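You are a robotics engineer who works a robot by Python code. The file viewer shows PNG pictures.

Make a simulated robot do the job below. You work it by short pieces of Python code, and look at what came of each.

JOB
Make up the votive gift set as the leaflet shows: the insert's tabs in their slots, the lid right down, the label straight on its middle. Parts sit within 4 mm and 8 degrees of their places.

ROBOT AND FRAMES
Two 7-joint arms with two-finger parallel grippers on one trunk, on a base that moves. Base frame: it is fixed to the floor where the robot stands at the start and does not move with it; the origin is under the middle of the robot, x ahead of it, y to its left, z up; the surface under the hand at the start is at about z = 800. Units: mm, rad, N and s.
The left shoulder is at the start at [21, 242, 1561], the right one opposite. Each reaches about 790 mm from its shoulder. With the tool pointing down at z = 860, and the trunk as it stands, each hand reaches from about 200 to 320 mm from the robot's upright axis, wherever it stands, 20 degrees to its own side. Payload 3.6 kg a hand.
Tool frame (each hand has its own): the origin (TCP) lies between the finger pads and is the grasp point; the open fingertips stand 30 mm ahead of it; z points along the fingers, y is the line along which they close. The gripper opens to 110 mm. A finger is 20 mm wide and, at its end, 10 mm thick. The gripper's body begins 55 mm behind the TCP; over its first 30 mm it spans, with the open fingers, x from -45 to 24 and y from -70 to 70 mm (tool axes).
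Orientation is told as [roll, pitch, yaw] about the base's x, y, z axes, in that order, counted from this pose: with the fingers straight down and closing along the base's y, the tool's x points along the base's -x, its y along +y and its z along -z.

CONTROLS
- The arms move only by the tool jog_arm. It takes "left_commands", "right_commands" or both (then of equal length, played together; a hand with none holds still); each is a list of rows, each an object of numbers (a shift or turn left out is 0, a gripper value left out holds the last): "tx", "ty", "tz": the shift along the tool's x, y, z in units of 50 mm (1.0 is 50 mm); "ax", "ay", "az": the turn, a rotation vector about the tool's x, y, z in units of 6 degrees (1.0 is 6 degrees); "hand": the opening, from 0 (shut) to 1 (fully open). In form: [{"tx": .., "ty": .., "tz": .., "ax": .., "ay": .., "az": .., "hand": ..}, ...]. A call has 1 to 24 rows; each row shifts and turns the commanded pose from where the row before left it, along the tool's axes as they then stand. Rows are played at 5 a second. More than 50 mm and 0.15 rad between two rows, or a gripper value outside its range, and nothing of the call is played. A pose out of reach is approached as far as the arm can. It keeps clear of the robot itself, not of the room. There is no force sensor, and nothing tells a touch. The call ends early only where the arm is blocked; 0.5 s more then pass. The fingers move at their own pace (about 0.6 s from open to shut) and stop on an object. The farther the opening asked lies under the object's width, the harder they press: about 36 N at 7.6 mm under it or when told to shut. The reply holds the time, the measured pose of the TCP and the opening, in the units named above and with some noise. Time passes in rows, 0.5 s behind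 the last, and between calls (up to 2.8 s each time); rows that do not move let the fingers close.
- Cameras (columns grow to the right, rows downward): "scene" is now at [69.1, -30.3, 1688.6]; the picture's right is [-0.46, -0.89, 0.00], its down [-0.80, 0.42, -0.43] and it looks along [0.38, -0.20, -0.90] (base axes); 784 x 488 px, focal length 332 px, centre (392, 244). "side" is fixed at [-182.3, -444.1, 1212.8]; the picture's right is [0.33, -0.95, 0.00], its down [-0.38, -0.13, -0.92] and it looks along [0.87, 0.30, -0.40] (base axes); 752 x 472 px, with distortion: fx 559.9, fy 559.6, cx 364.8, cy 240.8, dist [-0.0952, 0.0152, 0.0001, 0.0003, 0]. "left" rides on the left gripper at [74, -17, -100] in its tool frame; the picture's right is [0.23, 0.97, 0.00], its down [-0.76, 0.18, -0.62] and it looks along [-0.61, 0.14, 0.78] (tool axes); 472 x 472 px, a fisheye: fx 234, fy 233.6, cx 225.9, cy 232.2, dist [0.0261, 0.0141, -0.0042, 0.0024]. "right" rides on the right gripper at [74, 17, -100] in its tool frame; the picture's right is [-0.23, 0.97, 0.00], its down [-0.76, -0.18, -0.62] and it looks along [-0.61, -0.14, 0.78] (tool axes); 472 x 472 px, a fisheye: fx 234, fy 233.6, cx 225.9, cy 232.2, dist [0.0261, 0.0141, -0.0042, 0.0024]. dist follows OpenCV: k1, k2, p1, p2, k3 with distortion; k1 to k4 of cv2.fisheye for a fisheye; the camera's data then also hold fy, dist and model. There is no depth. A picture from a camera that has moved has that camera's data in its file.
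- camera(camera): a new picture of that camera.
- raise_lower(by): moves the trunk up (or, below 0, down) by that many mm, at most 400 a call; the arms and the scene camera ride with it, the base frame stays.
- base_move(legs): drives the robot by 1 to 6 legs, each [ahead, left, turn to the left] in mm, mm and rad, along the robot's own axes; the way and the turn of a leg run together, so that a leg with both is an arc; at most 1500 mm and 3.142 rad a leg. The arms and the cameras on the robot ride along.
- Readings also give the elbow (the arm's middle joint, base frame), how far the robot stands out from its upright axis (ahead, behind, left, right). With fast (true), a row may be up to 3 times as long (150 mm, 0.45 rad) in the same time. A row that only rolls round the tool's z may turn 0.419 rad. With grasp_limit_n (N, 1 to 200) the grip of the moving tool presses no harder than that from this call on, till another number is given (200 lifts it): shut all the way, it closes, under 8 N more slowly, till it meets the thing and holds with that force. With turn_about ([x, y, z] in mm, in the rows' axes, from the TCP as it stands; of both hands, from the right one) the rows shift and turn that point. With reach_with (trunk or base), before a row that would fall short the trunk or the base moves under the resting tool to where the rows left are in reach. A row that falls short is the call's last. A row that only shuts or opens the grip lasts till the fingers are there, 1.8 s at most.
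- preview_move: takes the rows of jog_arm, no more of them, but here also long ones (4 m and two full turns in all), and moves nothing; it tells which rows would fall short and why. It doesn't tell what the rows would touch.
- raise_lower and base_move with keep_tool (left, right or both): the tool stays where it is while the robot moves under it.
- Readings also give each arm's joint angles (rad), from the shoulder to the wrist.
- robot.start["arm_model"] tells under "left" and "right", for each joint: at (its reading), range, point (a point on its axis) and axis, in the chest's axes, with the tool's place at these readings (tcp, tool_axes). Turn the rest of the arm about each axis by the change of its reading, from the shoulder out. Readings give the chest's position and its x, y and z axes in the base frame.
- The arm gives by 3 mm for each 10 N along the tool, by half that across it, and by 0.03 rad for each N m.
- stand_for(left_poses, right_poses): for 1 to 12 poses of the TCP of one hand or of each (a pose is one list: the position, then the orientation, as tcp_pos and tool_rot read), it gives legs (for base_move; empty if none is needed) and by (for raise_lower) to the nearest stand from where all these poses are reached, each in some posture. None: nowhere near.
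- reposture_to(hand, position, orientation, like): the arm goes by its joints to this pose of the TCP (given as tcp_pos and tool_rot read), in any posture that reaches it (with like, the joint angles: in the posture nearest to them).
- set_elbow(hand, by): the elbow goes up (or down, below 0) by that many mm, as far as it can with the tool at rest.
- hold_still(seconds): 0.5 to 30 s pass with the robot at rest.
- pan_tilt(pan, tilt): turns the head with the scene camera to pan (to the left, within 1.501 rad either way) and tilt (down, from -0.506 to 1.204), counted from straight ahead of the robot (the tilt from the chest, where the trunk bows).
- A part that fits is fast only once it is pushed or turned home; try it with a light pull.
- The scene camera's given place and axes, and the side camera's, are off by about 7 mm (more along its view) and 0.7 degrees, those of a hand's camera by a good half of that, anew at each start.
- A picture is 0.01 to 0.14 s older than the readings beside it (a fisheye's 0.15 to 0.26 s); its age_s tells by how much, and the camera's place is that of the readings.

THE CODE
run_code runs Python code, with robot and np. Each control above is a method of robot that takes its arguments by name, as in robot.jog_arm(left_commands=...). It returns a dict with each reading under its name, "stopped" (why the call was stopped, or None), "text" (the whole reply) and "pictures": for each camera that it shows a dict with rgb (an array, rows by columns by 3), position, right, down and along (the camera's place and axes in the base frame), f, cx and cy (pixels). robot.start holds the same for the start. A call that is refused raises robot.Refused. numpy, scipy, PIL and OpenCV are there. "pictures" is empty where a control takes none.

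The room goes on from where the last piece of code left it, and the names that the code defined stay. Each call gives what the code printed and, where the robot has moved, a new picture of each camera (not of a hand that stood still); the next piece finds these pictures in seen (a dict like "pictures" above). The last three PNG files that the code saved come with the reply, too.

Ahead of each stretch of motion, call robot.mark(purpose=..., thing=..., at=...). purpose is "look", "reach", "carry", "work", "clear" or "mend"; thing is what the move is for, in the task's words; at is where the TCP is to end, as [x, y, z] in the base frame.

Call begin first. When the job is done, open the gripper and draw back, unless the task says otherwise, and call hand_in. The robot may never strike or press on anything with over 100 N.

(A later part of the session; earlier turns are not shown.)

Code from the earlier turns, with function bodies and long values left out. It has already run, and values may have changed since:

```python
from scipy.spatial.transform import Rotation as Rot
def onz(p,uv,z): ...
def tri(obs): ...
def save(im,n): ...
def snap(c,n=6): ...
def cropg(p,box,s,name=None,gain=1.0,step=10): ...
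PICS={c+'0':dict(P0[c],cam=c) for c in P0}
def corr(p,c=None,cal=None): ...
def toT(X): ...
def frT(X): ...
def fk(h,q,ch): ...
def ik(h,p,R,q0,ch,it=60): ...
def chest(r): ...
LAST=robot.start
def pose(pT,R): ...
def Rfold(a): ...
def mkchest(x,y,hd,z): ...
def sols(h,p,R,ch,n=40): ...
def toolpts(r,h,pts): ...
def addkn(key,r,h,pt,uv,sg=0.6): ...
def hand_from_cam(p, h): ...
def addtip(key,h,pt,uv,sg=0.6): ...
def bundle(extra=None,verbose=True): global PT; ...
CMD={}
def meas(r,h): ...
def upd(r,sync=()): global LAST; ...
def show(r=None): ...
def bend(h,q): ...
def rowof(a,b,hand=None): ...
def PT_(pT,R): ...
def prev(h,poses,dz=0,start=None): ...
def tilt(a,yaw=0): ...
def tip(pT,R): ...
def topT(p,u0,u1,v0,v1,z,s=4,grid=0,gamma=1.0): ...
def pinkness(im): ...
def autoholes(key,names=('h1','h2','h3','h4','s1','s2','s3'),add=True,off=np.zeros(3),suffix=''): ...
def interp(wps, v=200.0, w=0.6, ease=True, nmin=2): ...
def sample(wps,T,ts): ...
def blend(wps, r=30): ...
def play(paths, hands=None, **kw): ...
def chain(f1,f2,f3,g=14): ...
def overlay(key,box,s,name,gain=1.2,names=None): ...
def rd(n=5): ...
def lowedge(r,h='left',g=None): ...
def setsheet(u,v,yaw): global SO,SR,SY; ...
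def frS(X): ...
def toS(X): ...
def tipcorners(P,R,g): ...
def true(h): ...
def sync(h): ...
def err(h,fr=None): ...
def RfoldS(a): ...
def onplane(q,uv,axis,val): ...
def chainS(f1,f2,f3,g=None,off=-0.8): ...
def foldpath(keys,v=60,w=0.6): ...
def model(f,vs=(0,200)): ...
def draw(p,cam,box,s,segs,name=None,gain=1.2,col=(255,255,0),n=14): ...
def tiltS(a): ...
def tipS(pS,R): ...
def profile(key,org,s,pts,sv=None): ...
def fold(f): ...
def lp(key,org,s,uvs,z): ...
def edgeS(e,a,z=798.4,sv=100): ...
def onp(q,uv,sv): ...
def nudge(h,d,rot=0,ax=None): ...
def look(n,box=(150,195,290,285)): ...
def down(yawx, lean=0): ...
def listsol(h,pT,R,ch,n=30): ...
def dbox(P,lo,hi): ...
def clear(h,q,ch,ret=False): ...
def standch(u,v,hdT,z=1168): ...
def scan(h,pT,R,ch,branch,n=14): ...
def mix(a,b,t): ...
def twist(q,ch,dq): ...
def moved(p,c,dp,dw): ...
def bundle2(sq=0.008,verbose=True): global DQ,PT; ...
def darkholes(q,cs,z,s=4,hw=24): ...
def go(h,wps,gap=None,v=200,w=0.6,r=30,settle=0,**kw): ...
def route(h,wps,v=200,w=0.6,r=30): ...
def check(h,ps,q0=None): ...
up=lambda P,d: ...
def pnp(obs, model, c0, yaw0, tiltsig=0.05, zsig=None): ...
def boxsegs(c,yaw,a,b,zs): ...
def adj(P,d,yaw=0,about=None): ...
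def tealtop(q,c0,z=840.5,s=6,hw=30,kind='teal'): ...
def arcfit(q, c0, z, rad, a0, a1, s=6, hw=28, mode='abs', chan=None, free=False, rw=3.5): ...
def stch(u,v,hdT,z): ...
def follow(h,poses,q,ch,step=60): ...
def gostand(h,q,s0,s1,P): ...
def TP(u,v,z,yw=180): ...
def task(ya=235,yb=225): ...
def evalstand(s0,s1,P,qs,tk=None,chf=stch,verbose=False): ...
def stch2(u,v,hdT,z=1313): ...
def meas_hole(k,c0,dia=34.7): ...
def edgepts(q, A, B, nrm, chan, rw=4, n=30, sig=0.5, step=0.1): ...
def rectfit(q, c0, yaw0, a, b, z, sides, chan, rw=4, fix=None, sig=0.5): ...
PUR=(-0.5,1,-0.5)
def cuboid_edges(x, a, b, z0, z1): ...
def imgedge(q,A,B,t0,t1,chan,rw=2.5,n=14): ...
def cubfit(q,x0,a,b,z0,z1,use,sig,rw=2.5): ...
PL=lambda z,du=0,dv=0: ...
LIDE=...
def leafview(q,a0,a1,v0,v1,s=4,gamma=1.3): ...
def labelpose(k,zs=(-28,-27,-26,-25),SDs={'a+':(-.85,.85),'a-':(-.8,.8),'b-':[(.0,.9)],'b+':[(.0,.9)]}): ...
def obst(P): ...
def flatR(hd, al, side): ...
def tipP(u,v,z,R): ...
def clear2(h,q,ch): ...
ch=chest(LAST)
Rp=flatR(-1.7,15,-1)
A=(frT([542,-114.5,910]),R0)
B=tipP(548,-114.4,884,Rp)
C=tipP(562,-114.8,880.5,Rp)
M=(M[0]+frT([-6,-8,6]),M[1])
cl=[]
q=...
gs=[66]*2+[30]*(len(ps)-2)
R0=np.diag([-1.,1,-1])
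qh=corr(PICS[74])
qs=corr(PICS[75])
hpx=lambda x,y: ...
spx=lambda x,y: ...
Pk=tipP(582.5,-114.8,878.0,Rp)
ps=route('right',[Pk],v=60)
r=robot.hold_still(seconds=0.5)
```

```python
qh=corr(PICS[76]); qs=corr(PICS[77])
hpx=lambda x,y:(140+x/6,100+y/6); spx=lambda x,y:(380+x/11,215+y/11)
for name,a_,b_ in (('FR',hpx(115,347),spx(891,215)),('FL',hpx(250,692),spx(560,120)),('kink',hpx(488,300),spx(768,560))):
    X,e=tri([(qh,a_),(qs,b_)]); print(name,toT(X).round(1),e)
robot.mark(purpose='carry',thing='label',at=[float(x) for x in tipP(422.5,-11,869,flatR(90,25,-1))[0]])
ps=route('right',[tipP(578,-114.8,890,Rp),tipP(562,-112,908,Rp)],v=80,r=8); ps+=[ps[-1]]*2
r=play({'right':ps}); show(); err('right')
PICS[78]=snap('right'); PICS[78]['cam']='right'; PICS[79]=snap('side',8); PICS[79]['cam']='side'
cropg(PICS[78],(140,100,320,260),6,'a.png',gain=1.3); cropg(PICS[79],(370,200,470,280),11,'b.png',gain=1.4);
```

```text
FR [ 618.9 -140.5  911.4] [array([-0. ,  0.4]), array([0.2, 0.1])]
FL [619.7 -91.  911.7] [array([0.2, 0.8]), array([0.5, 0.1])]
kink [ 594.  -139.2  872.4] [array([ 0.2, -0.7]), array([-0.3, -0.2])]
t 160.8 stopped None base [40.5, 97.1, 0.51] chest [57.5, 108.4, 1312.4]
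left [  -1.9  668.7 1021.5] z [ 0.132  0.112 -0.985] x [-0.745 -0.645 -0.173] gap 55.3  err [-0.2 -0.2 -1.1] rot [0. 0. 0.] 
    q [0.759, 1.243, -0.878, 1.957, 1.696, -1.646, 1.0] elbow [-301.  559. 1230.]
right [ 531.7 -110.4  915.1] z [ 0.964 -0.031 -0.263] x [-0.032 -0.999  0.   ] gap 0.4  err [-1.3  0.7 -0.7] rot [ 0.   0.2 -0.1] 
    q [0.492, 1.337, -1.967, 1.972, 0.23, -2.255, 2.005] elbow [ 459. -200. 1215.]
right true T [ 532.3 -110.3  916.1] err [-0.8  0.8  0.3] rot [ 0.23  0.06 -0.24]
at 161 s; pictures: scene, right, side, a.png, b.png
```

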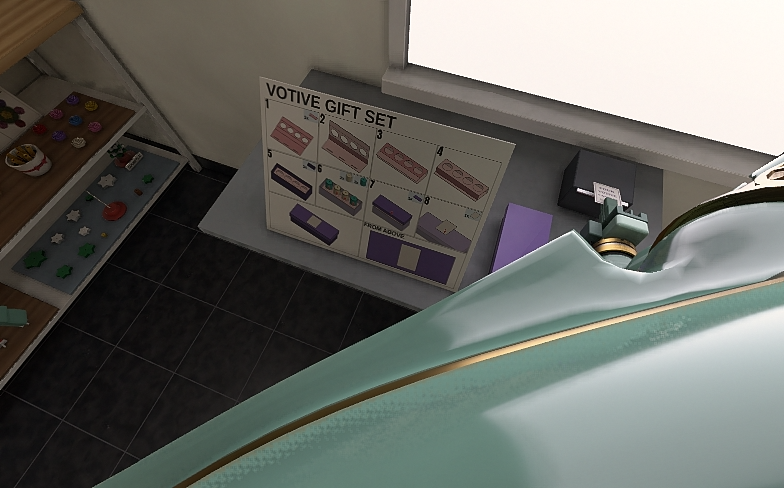

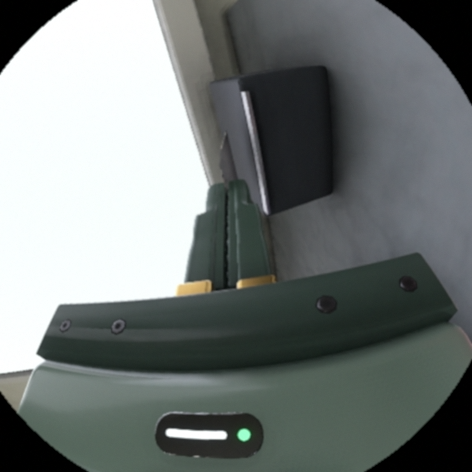

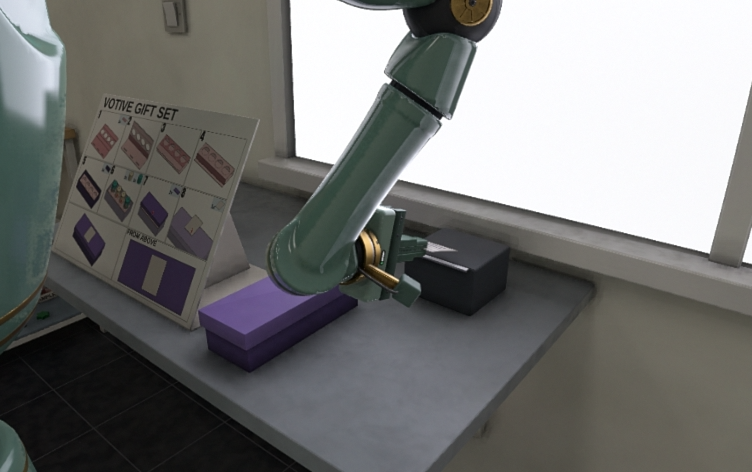

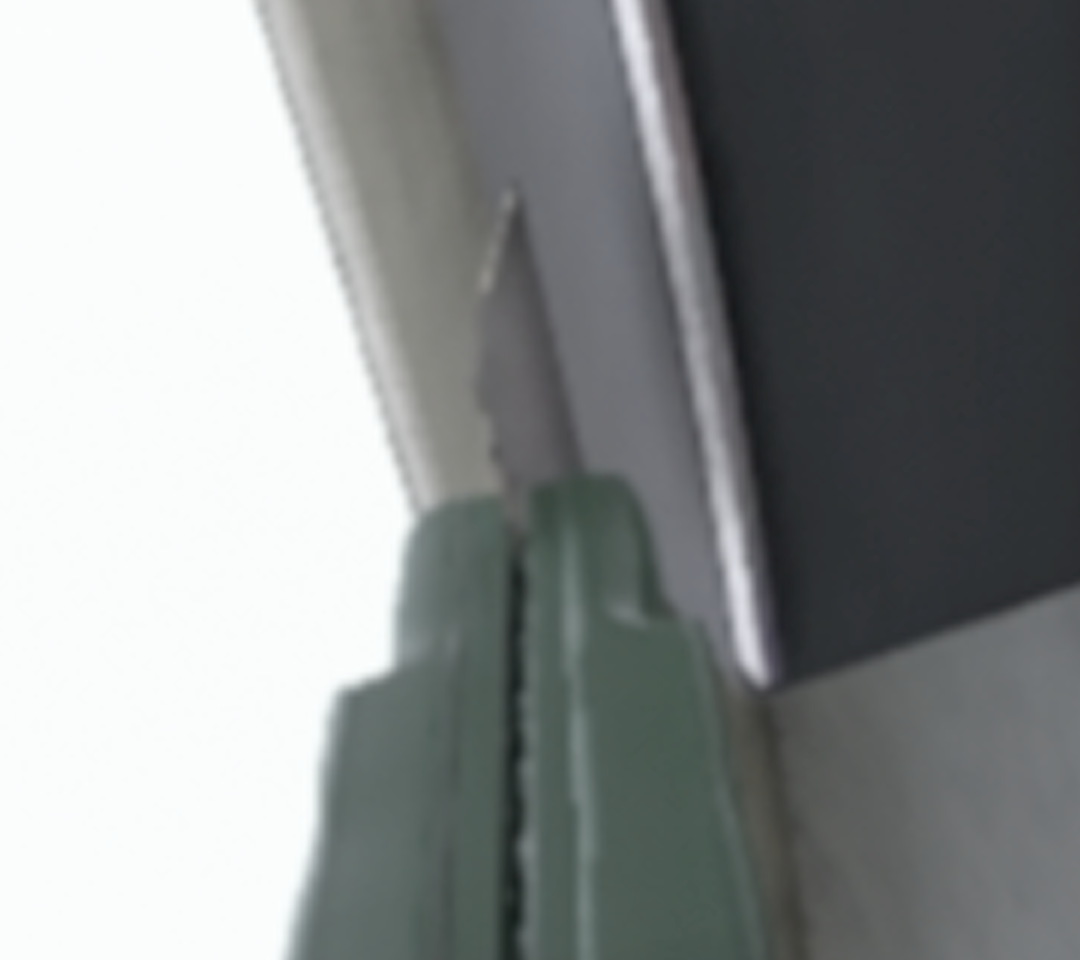

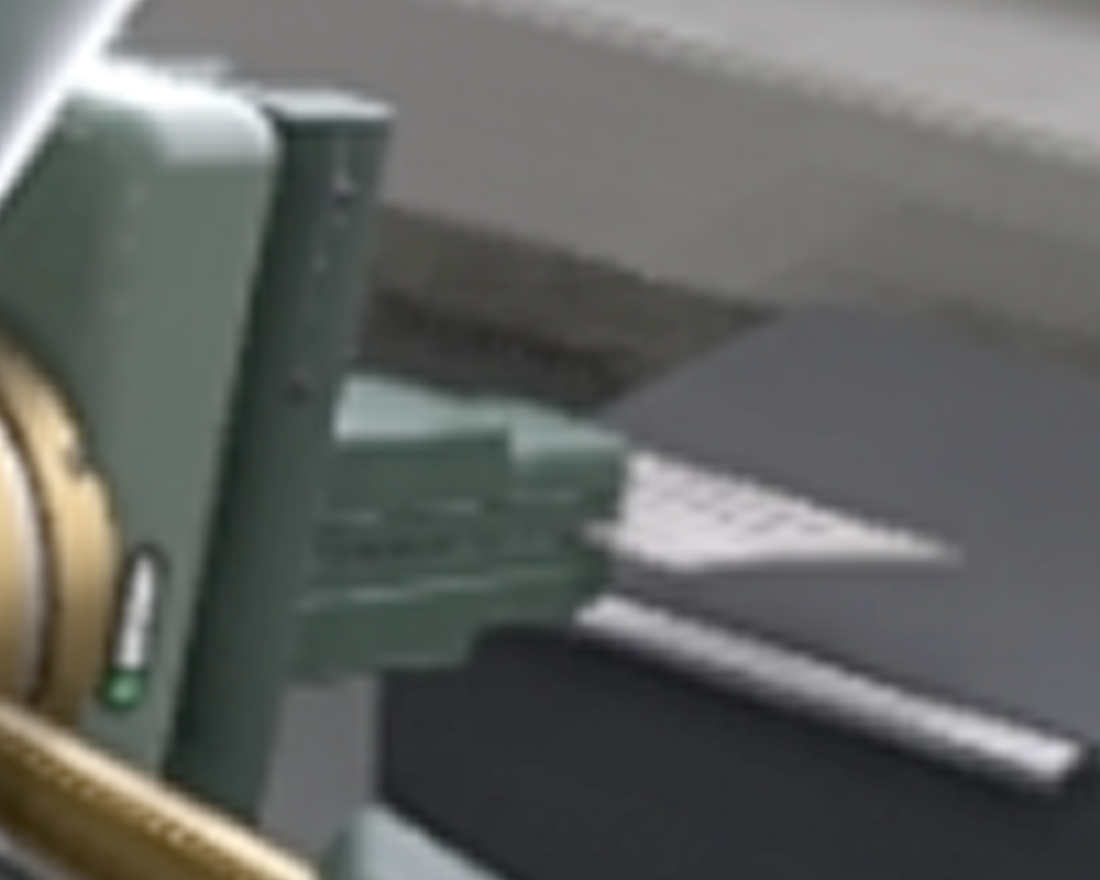

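```python
PICS[80]=snap('scene',10); PICS[80]['cam']='scene'; cropg(PICS[80],(580,165,640,220),16,'a.png',gain=1.2)
qh=corr(PICS[78]); qs=corr(PICS[79]); Pt,Rt=hand_from_cam(PICS[78],'right')
hpx=lambda x,y:(140+x/6,100+y/6); spx=lambda x,y:(370+x/11,200+y/11)
X,e=tri([(qh,hpx(513,186)),(qs,spx(968,555))]); print('FR',toT(X).round(1),(Rt.T@(X-Pt)).round(1),e)
X,e=tri([(qh,hpx(480,385)),(qs,spx(672,572))]); print('NR',toT(X).round(1),(Rt.T@(X-Pt)).round(1),e)
qh=corr(PICS[76]); qs=corr(PICS[77]); Pt6,Rt6=hand_from_cam(PICS[76],'right')
for name,X in (('FR',[618.9,-140.5,911.4]),('FL',[619.7,-91,911.7]),('kink',[594,-139.2,872.4])): print(name,(Rt6.T@(frT(X)-Pt6)).round(1))
```

```text
FR [ 614.4 -138.8  889.6] [25.8  3.8 87. ] [array([ 1. , -1.6]), array([-0.6, -0.8])]
NR [ 542.7 -138.7  911.6] [28.   1.2 12.1] [array([ 0. , -0.2]), array([-0.1, -0. ])]
FR [ 24.6 -43.7  59.4]
FL [-24.9 -43.7  58.5]
kink [24.2  0.4 45.5]
at 161 s; pictures: a.png
```

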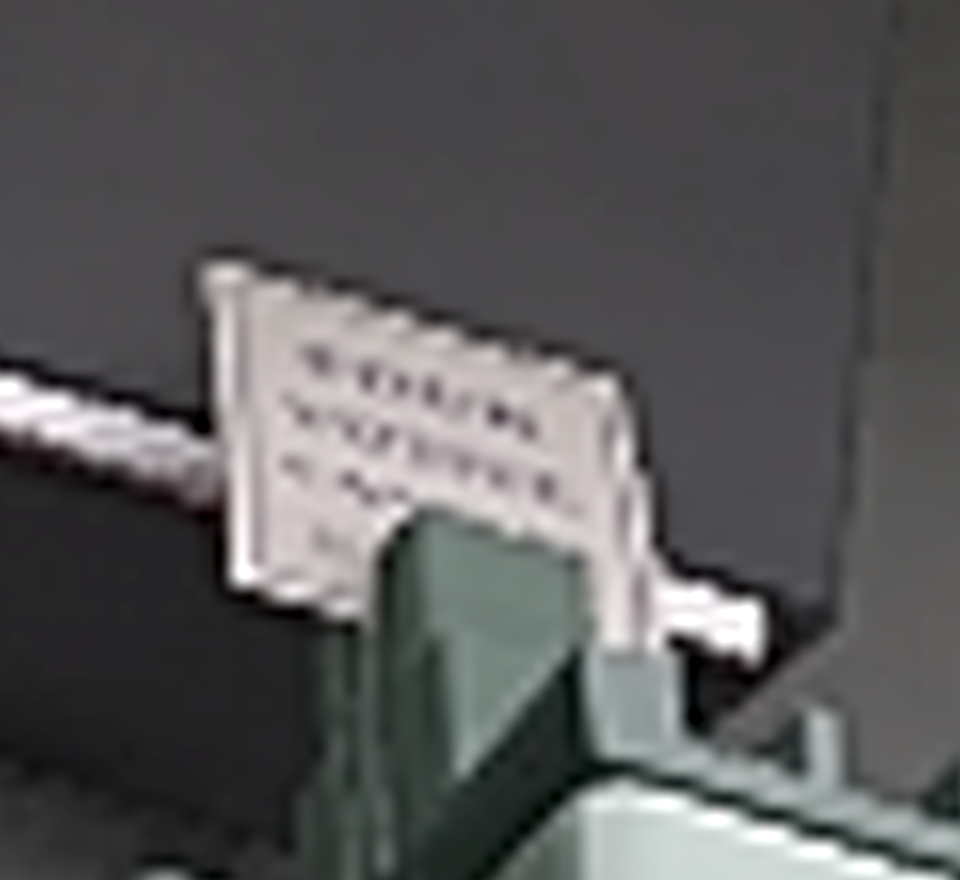

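```python
Rq=flatR(90.2,28,-1)
wps=[tipP(535,-95,922,flatR(15,20,-1)),tipP(450,-30,918,flatR(72,27,-1)),tipP(422.6,-4.5,897,Rq)]
ps=route('right',wps,v=160,w=0.6,r=0); ps+=[ps[-1]]*3
q=np.array(LAST['right_joint angles']); ch=chest(LAST); cl=[]; Q=[]
for p_ in ps: q,e=ik('right',p_[0],p_[1],q,ch); cl.append(clear2('right',q,ch)); Q.append(q)
print(min(cl),q.round(2),np.abs(np.diff(Q,axis=0)).max(0).round(2))
print([tuple(int(x) for x in toT(p_[0]+p_[1]@np.array([0,4.5,89])).round()) for p_ in ps])
if check('right',ps) and min(cl)[0]>15:
    r=play({'right':ps}); show(); err('right')
    for c_,k in (('right',81),('side',82),('scene',83)): PICS[k]=snap(c_,8); PICS[k]['cam']=c_
    cropg(PICS[81],(120,60,340,280),5,'a.png',gain=1.2); cropg(PICS[82],(190,220,390,380),6,'b.png',gain=1.3); cropg(PICS[83],(480,195,570,280),11,'c.png',gain=1.2)
```

```text
(54, 'box') [ 0.64  1.59 -2.11  1.82 -1.92 -1.05  1.67] [0.03 0.05 0.07 0.04 0.17 0.1  0.07]
[(613, -107, 890), (601, -95, 894), (589, -83, 897), (577, -69, 897), (566, -55, 895), (553, -42, 894), (539, -30, 893), (525, -18, 892), (510, -7, 890), (494, 3, 889), (478, 12, 888), (462, 21, 885), (446, 31, 877), (430, 41, 869), (422, 45, 865), (422, 45, 865), (422, 45, 865), (422, 45, 865)]
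18 rows; every row is in reach ; min clear (54, 'box') end (78, 'box') [ 0.64  1.59 -2.11  1.82 -1.92 -1.05  1.67]
t 164.5 stopped None base [40.5, 97.1, 0.512] chest [57.5, 108.3, 1312.4]
left [  -1.9  668.7 1021.6] z [ 0.132  0.112 -0.985] x [-0.745 -0.645 -0.173] gap 55.3  err [-0.2 -0.2 -1. ] rot [0. 0. 0.] 
    q [0.759, 1.243, -0.878, 1.957, 1.696, -1.644, 1.0] elbow [-301.  559. 1230.]
right [421.1 -30.6 910.8] z [ 0.     0.882 -0.47 ] x [1.    0.002 0.004] gap 0.4  err [-1.6  0.4 -0.3] rot [-0.1 -0.2 -0.1] 
    q [0.543, 1.588, -2.023, 1.831, -1.904, -1.056, 1.646] elbow [ 447. -231. 1286.]
right true T [422.5 -30.5 910.5] err [-0.2  0.5 -0.5] rot [ 0.09 -0.17 -0.21]
at 165 s; pictures: scene, right, side, a.png, b.png, c.png
```

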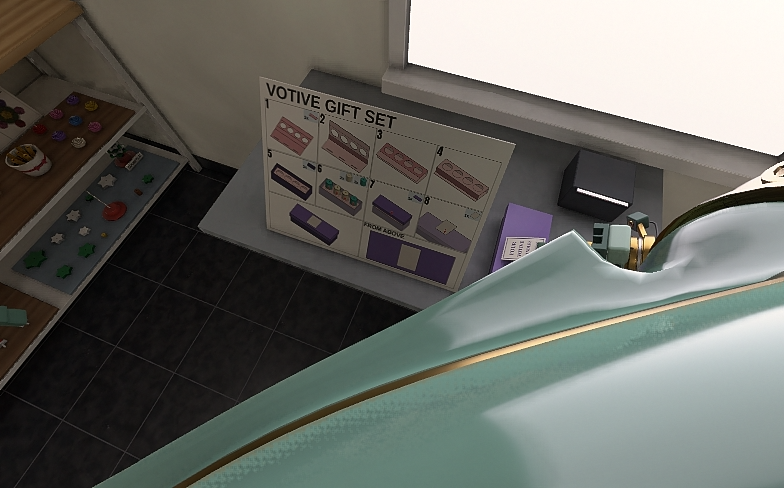

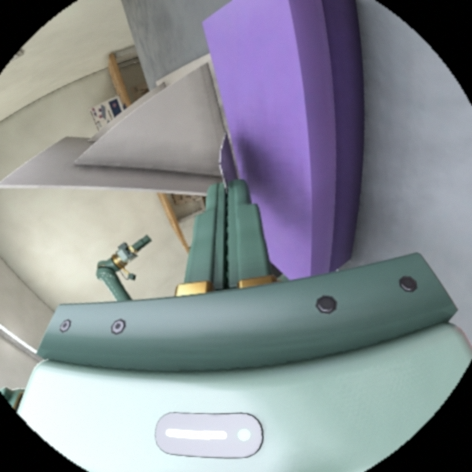

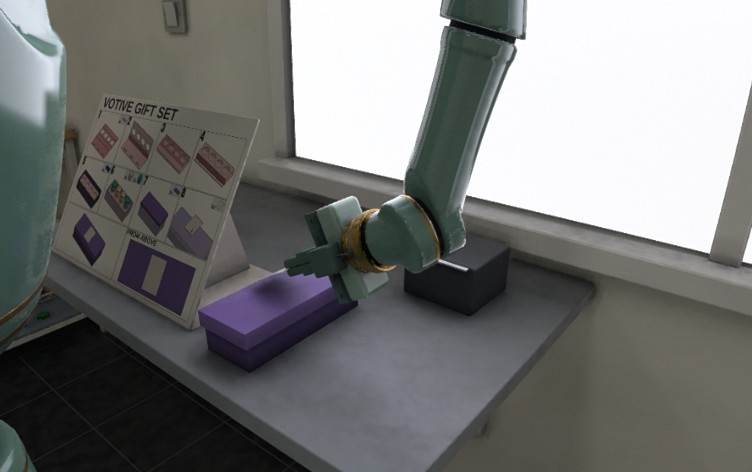

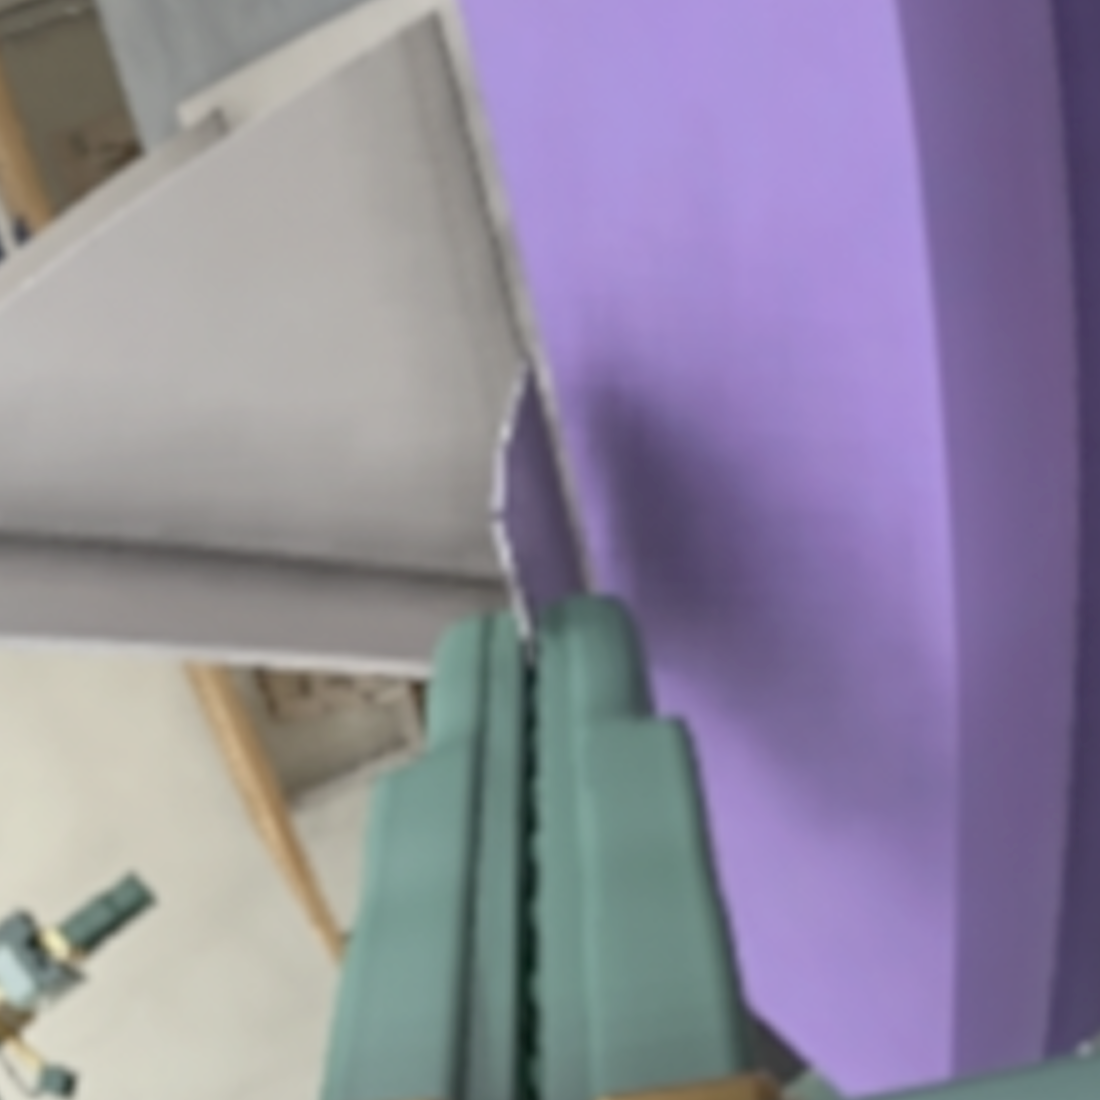

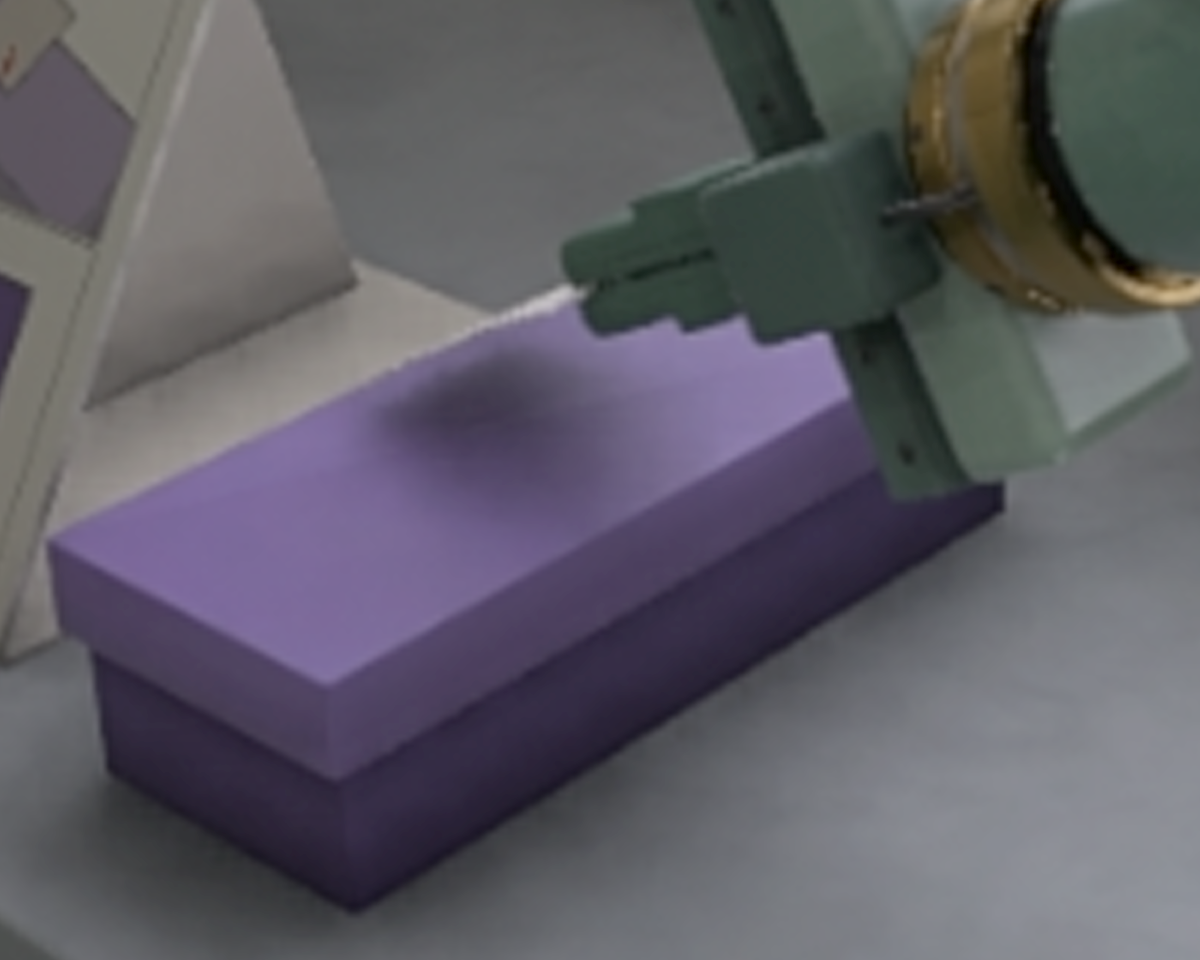

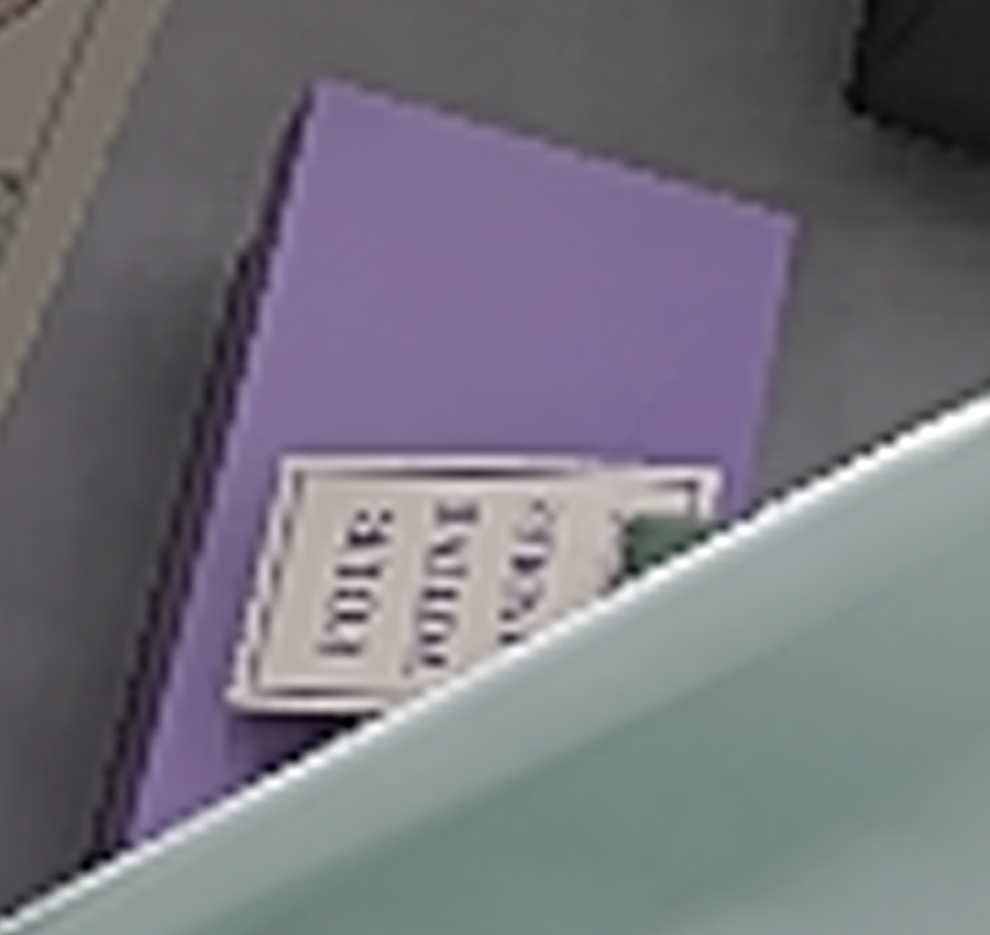

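```python
LL_,LW_=217.6,88.7
def lidframe(k,sides,chan,fix='ab',rw=4):
    q=corr(PICS[k]); x,info,_=rectfit(q,(422.5,10.5),0.2,LL_,LW_,858,sides,chan,fix=fix,rw=rw); print(k,x,info); return q,x
qc,xc=lidframe(83,{'a+':(-.85,.85),'b+':(-.2,.92),'b-':(.5,.92)},{'a+':PUR,'b+':(-1,0,-1),'b-':PUR},fix='a',rw=6)
qh,xh=lidframe(81,{'a+':(.2,.85),'b+':(.3,.92),'b-':(-.7,.6),'a-':(-.8,-.2)},{'a+':PUR,'b+':PUR,'b-':(-1,-1,-1),'a-':PUR},fix='',rw=4)
def tolid(q,x):
    # camera expressed so that the lid sits at T(0,0), yaw 0
    Q=Rot.from_euler('z',-np.radians(x[2])).as_matrix(); o=dict(q)
    o['position']=Q@(np.array(q['position'])-frT([x[0],x[1],0]))
    for k in ('right','down','along'): o[k]=Q@np.array(q[k])
    return o
lc=tolid(qc,xc); lh=tolid(qh,xh)
qs=corr(PICS[65]); xs=cubfit(qs,[422.5,12.1,-24.7,0,0,0],LL_,LW_,861.2,882.7,LIDE,[50,50,.01,1,1e-4,1e-4]); XS=[xs[0],xs[1],np.degrees(xs[3])]; ls=tolid(corr(PICS[82]),XS)
X,e=tri([(lh,(120+531/5,60+360/5)),(lc,(480+283/11,195+457/11))]); print('free corner +u',toT(X).round(1),e); zf=X[2]
X,e=tri([(lh,(120+495/5,60+518/5)),(lc,(480+722/11,195+473/11))]); print('held corner +u',toT(X).round(1),e)
for z in (zf-1,zf,zf+1):
    e=edgepts(lc,(-20,35,z),(20,35,z),(0,1,0),(0,-1,0),rw=6,n=20); pf=np.polyfit(e[:,0],e[:,1],1)
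    e1=edgepts(lc,(25,33,z+1.3),(25,22,z+8.5),(1,0,0),(0,-1,0),rw=5,n=8); e2=edgepts(lc,(-25,33,z+1.3),(-25,22,z+8.5),(-1,0,0),(0,-1,0),rw=5,n=8)
    print(round(z,1),'free edge v',pf[1].round(2),'yaw',-np.degrees(pf[0]).round(2),'sides',np.median(e1[:,0]).round(2),np.median(e2[:,0]).round(2))
Pt,Rt=hand_from_cam(PICS[81],'right'); tip=toT(Pt+30*Rt[:,2]); print('tip in lid frame',(tip-[xh[0],xh[1],0]).round(1))
save(topT(lc,-45,120,-60,60,zf,s=6,grid=10),'a.png')
```

```text
83 [422.23  10.36   0.19 217.6   89.1 ] {'a+': (25, -0.06, 0.55), 'b+': (40, -0.04, 0.23), 'b-': (15, -0.02, 0.4)}
81 [424.84  13.83  -0.01 217.17  90.24] {'a+': (9, 0.01, 0.03), 'b+': (22, 0.05, 0.18), 'b-': (47, -0.04, 0.15), 'a-': (7, -0.06, 1.27)}
[422.36  12.07 -24.7 ] [0.16 0.   0.  ] {'vNL': -0.1, 'vNR': 0.11, 'vFR': 0.3, 'tN': 0.25, 'tR': 0.0, 'tF': -0.2, 'tL': 0.1, 'bN': -0.2, 'bR': -0.3}
free corner +u [ 21.2  35.7 865.5] [array([-0.9, -0.8]), array([0.1, 0.5])]
held corner +u [ 22.6 -25.6 901. ] [array([0.2, 0.1]), array([-0. , -0.1])]
864.5 free edge v 35.48 yaw -0.03 sides 23.45 -27.75
865.5 free edge v 35.69 yaw -0.05 sides 22.9 -28.25
866.5 free edge v 35.88 yaw -0.15 sides 22.4 -28.7
tip in lid frame [ -2.3 -17.8 896.5]
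at 165 s; pictures: a.png
```

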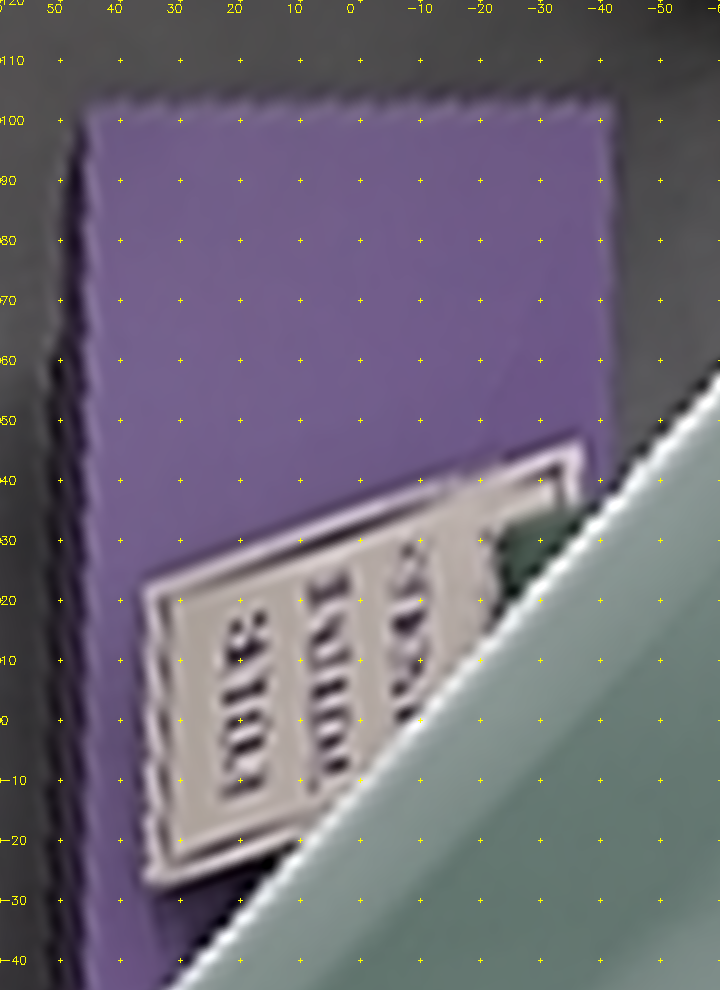

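```python
from scipy.optimize import brentq
def beamX(h,th0=28,L=59.4):
    t=np.linspace(0,1,200); f=lambda D:np.radians(th0)-D*(2*t-t*t)
    D=brentq(lambda D:L*np.sin(f(D)).mean()-h,-0.5,1.2); return L*np.cos(f(D)).mean()
X0=beamX(30.3); print([(h,round(beamX(h),1)) for h in (30.3,26,22,18,14,11.5)])
u_=424.5; v0=-4.8; zl=897-37.2   # commanded tip height that equals the lid's top
ps=[tipP(u_,v0,895.5,Rq),tipP(u_,v0,893,Rq),tipP(u_,v0,893,Rq)]
r=play({'right':ps}); r=robot.hold_still(seconds=0.5); upd(r); show()
def labmeas(zf,k0,hand=True):
    for c_,k in (('right',k0),('side',k0+1),('scene',k0+2)): PICS[k]=snap(c_,8); PICS[k]['cam']=c_
    qc,xc=lidframe(k0+2,{'a+':(-.85,.85),'b+':(-.2,.92),'b-':(.5,.92)},{'a+':PUR,'b+':(-1,0,-1),'b-':PUR},fix='a',rw=6); lc=tolid(qc,xc)
    e=edgepts(lc,(-18,35,zf),(18,35,zf),(0,1,0),(0,-1,0),rw=6,n=20); pf=np.polyfit(e[:,0],e[:,1],1)
    return lc,pf
lc,pf=labmeas(861,84); print('free edge v',pf[1].round(2),'yaw',-np.degrees(pf[0]).round(2))
for z in (860,861,862):
    e1=edgepts(lc,(25,33,z+1.3),(25,22,z+8.5),(1,0,0),(0,-1,0),rw=5,n=8); e2=edgepts(lc,(-25,33,z+1.3),(-25,22,z+8.5),(-1,0,0),(0,-1,0),rw=5,n=8); print(z,np.median(e1[:,0]).round(2),np.median(e2[:,0]).round(2))
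cropg(PICS[84],(170,90,300,220),8,'a.png',gain=1.2); cropg(PICS[85],(230,250,330,320),11,'b.png',gain=1.3)
```

```text
[(30.3, np.float64(51.1)), (26, np.float64(53.4)), (22, np.float64(55.1)), (18, np.float64(56.4)), (14, np.float64(57.3)), (11.5, np.float64(57.8))]
t 165.8 stopped None base [40.5, 97.1, 0.51] chest [57.6, 108.3, 1312.4]
left [  -1.9  668.7 1021.6] z [ 0.132  0.112 -0.985] x [-0.745 -0.645 -0.173] gap 55.3  err [-0.2 -0.2 -1. ] rot [0. 0. 0.] 
    q [0.759, 1.243, -0.878, 1.957, 1.696, -1.646, 1.0] elbow [-301.  559. 1230.]
right [423.3 -31.3 905.6] z [ 0.     0.883 -0.47 ] x [1.    0.002 0.004] gap 0.4  err [-1.3 -0.  -1.5] rot [-0.  -0.2 -0.1] 
    q [0.541, 1.574, -2.023, 1.81, -1.899, -1.065, 1.653] elbow [ 446. -232. 1285.]
86 [421.96  10.28   0.26 217.6   89.19] {'a+': (25, -0.02, 0.59), 'b+': (40, -0.04, 0.23), 'b-': (15, 0.04, 0.41)}
free edge v 35.64 yaw 0.11
860 26.25 -25.25
861 25.7 -25.75
862 25.2 -26.2
at 166 s; pictures: scene, right, side, a.png, b.png
```

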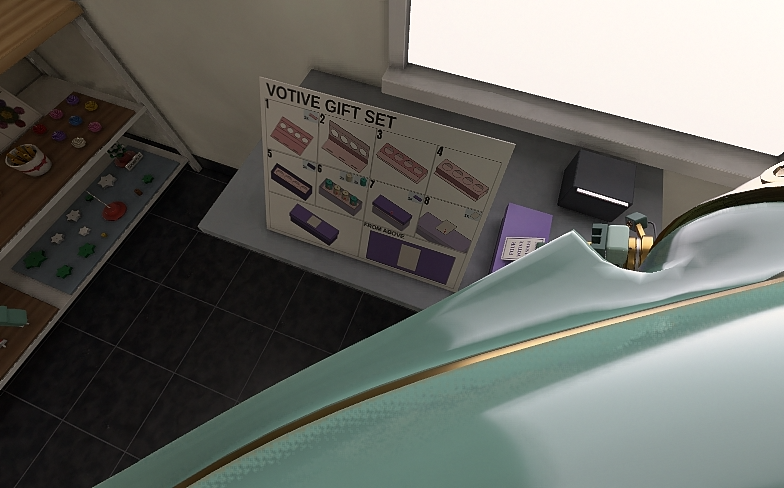

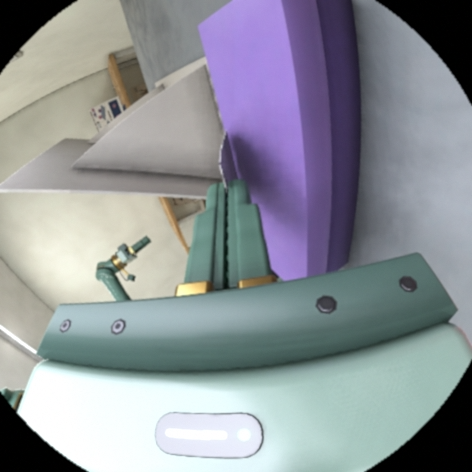

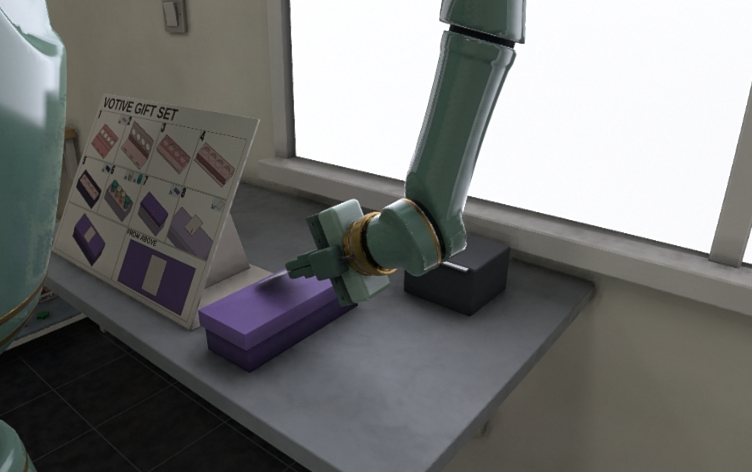

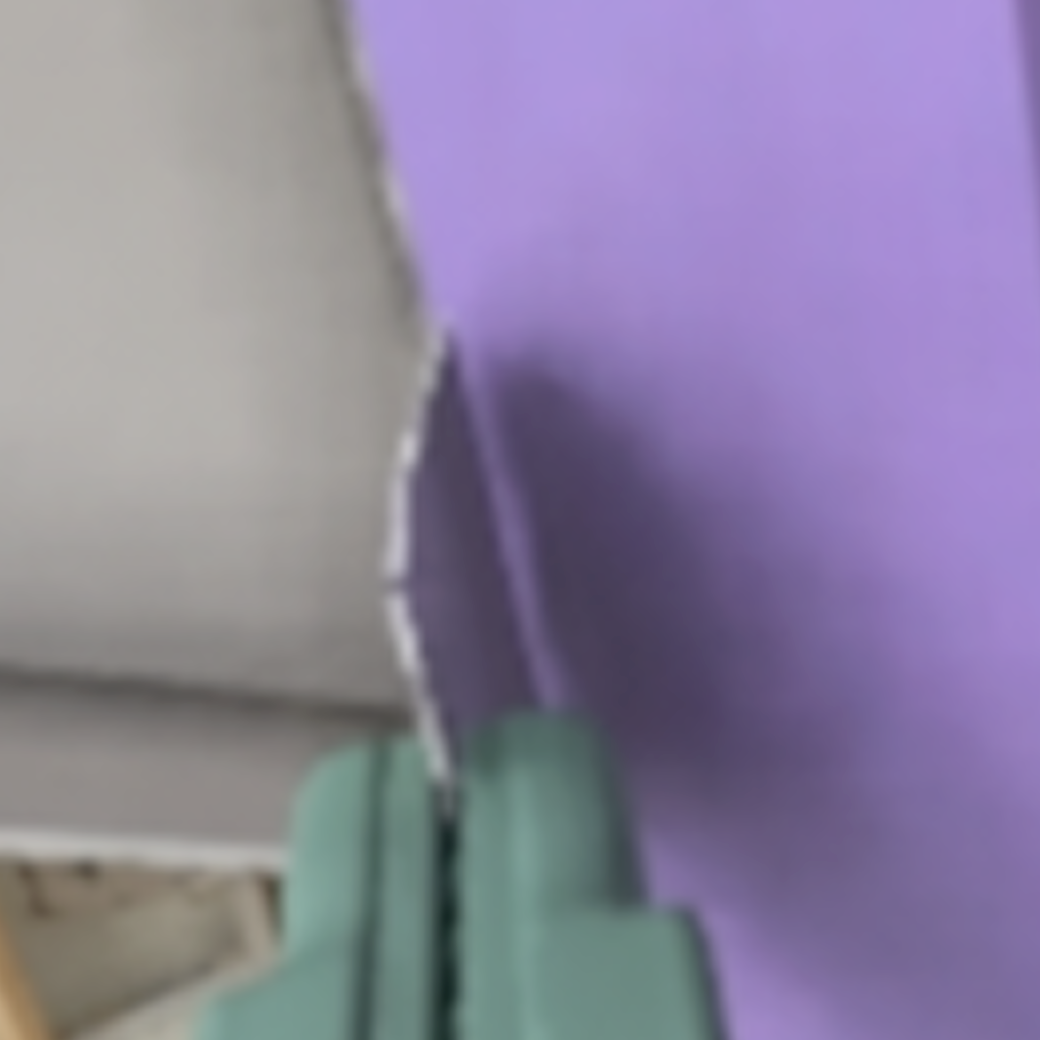

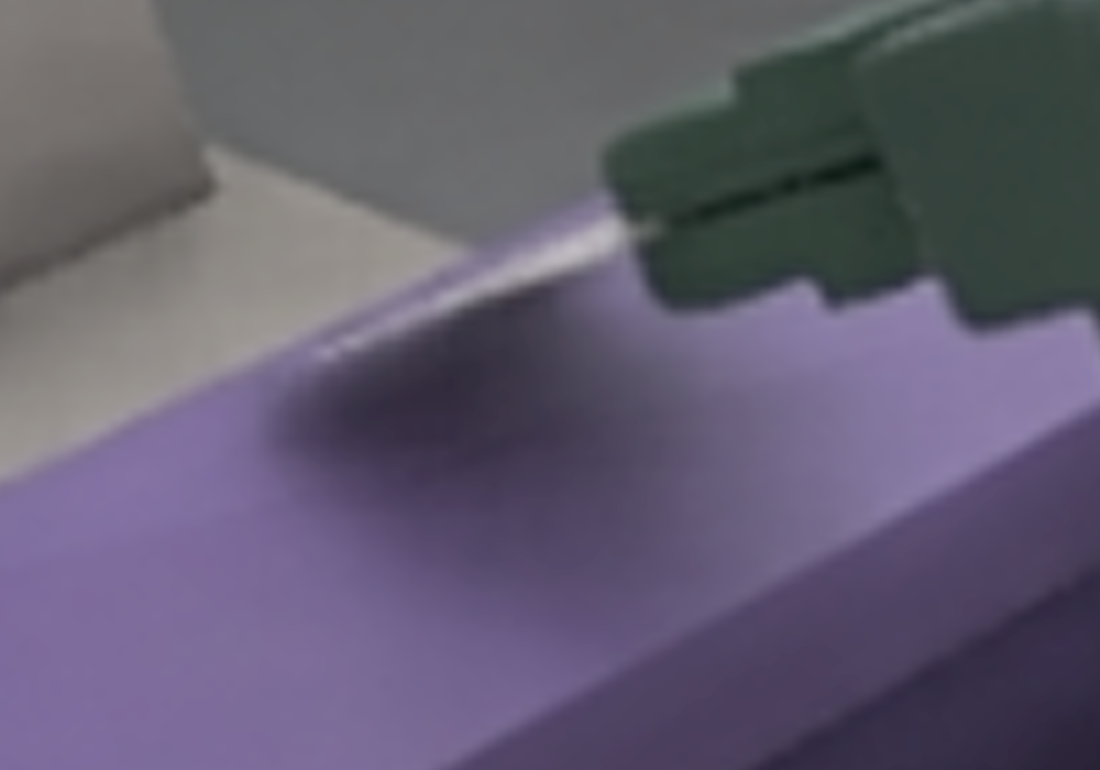

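```python
zl=859.7
ps=[tipP(u_,v0,890.3,Rq)]+[tipP(u_,v0-(beamX(h)-X0),zl+h,Rq) for h in (28.5,25.5,22,18,14.5,12)]
ps+=[ps[-1]]*2
r=play({'right':ps}); show(); err('right')
lc,pf=labmeas(858.8,87); print('free edge v',pf[1].round(2),'yaw',-np.degrees(pf[0]).round(2))
z=858.8; e1=edgepts(lc,(25,33,z),(25,22,z+1),(1,0,0),(0,-1,0),rw=5,n=8); e2=edgepts(lc,(-25,33,z),(-25,24,z+1),(-1,0,0),(0,-1,0),rw=5,n=8); print(np.median(e1[:,0]).round(2),np.median(e2[:,0]).round(2))
cropg(PICS[87],(150,90,300,240),7,'a.png',gain=1.2); cropg(PICS[88],(230,260,340,330),10,'b.png',gain=1.3); save(topT(lc,-45,120,-60,60,858.5,s=6,grid=10),'c.png')
```

```text
t 167.6 stopped None base [40.5, 97.1, 0.51] chest [57.6, 108.3, 1312.4]
left [  -1.9  668.7 1021.5] z [ 0.132  0.112 -0.985] x [-0.745 -0.645 -0.173] gap 55.3  err [-0.2 -0.2 -1.1] rot [0. 0. 0.] 
    q [0.759, 1.243, -0.878, 1.957, 1.696, -1.646, 1.0] elbow [-301.  559. 1230.]
right [425.  -37.4 884.6] z [ 0.     0.883 -0.47 ] x [1.    0.002 0.004] gap 0.4  err [ 0.4  0.5 -1.2] rot [-0.  -0.2 -0.1] 
    q [0.51, 1.503, -2.035, 1.719, -1.852, -1.131, 1.667] elbow [ 451. -223. 1259.]
right true T [425.  -38.6 885.8] err [ 0.4 -0.7  0. ] rot [ 0.03 -0.03 -0.26]
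89 [421.85  10.75   0.2  217.6   89.07] {'a+': (25, 0.07, 0.54), 'b+': (40, 0.02, 0.21), 'b-': (15, -0.06, 0.38)}
free edge v 35.05 yaw 0.17
26.35 -24.4
at 168 s; pictures: scene, right, side, a.png, b.png, c.png
```

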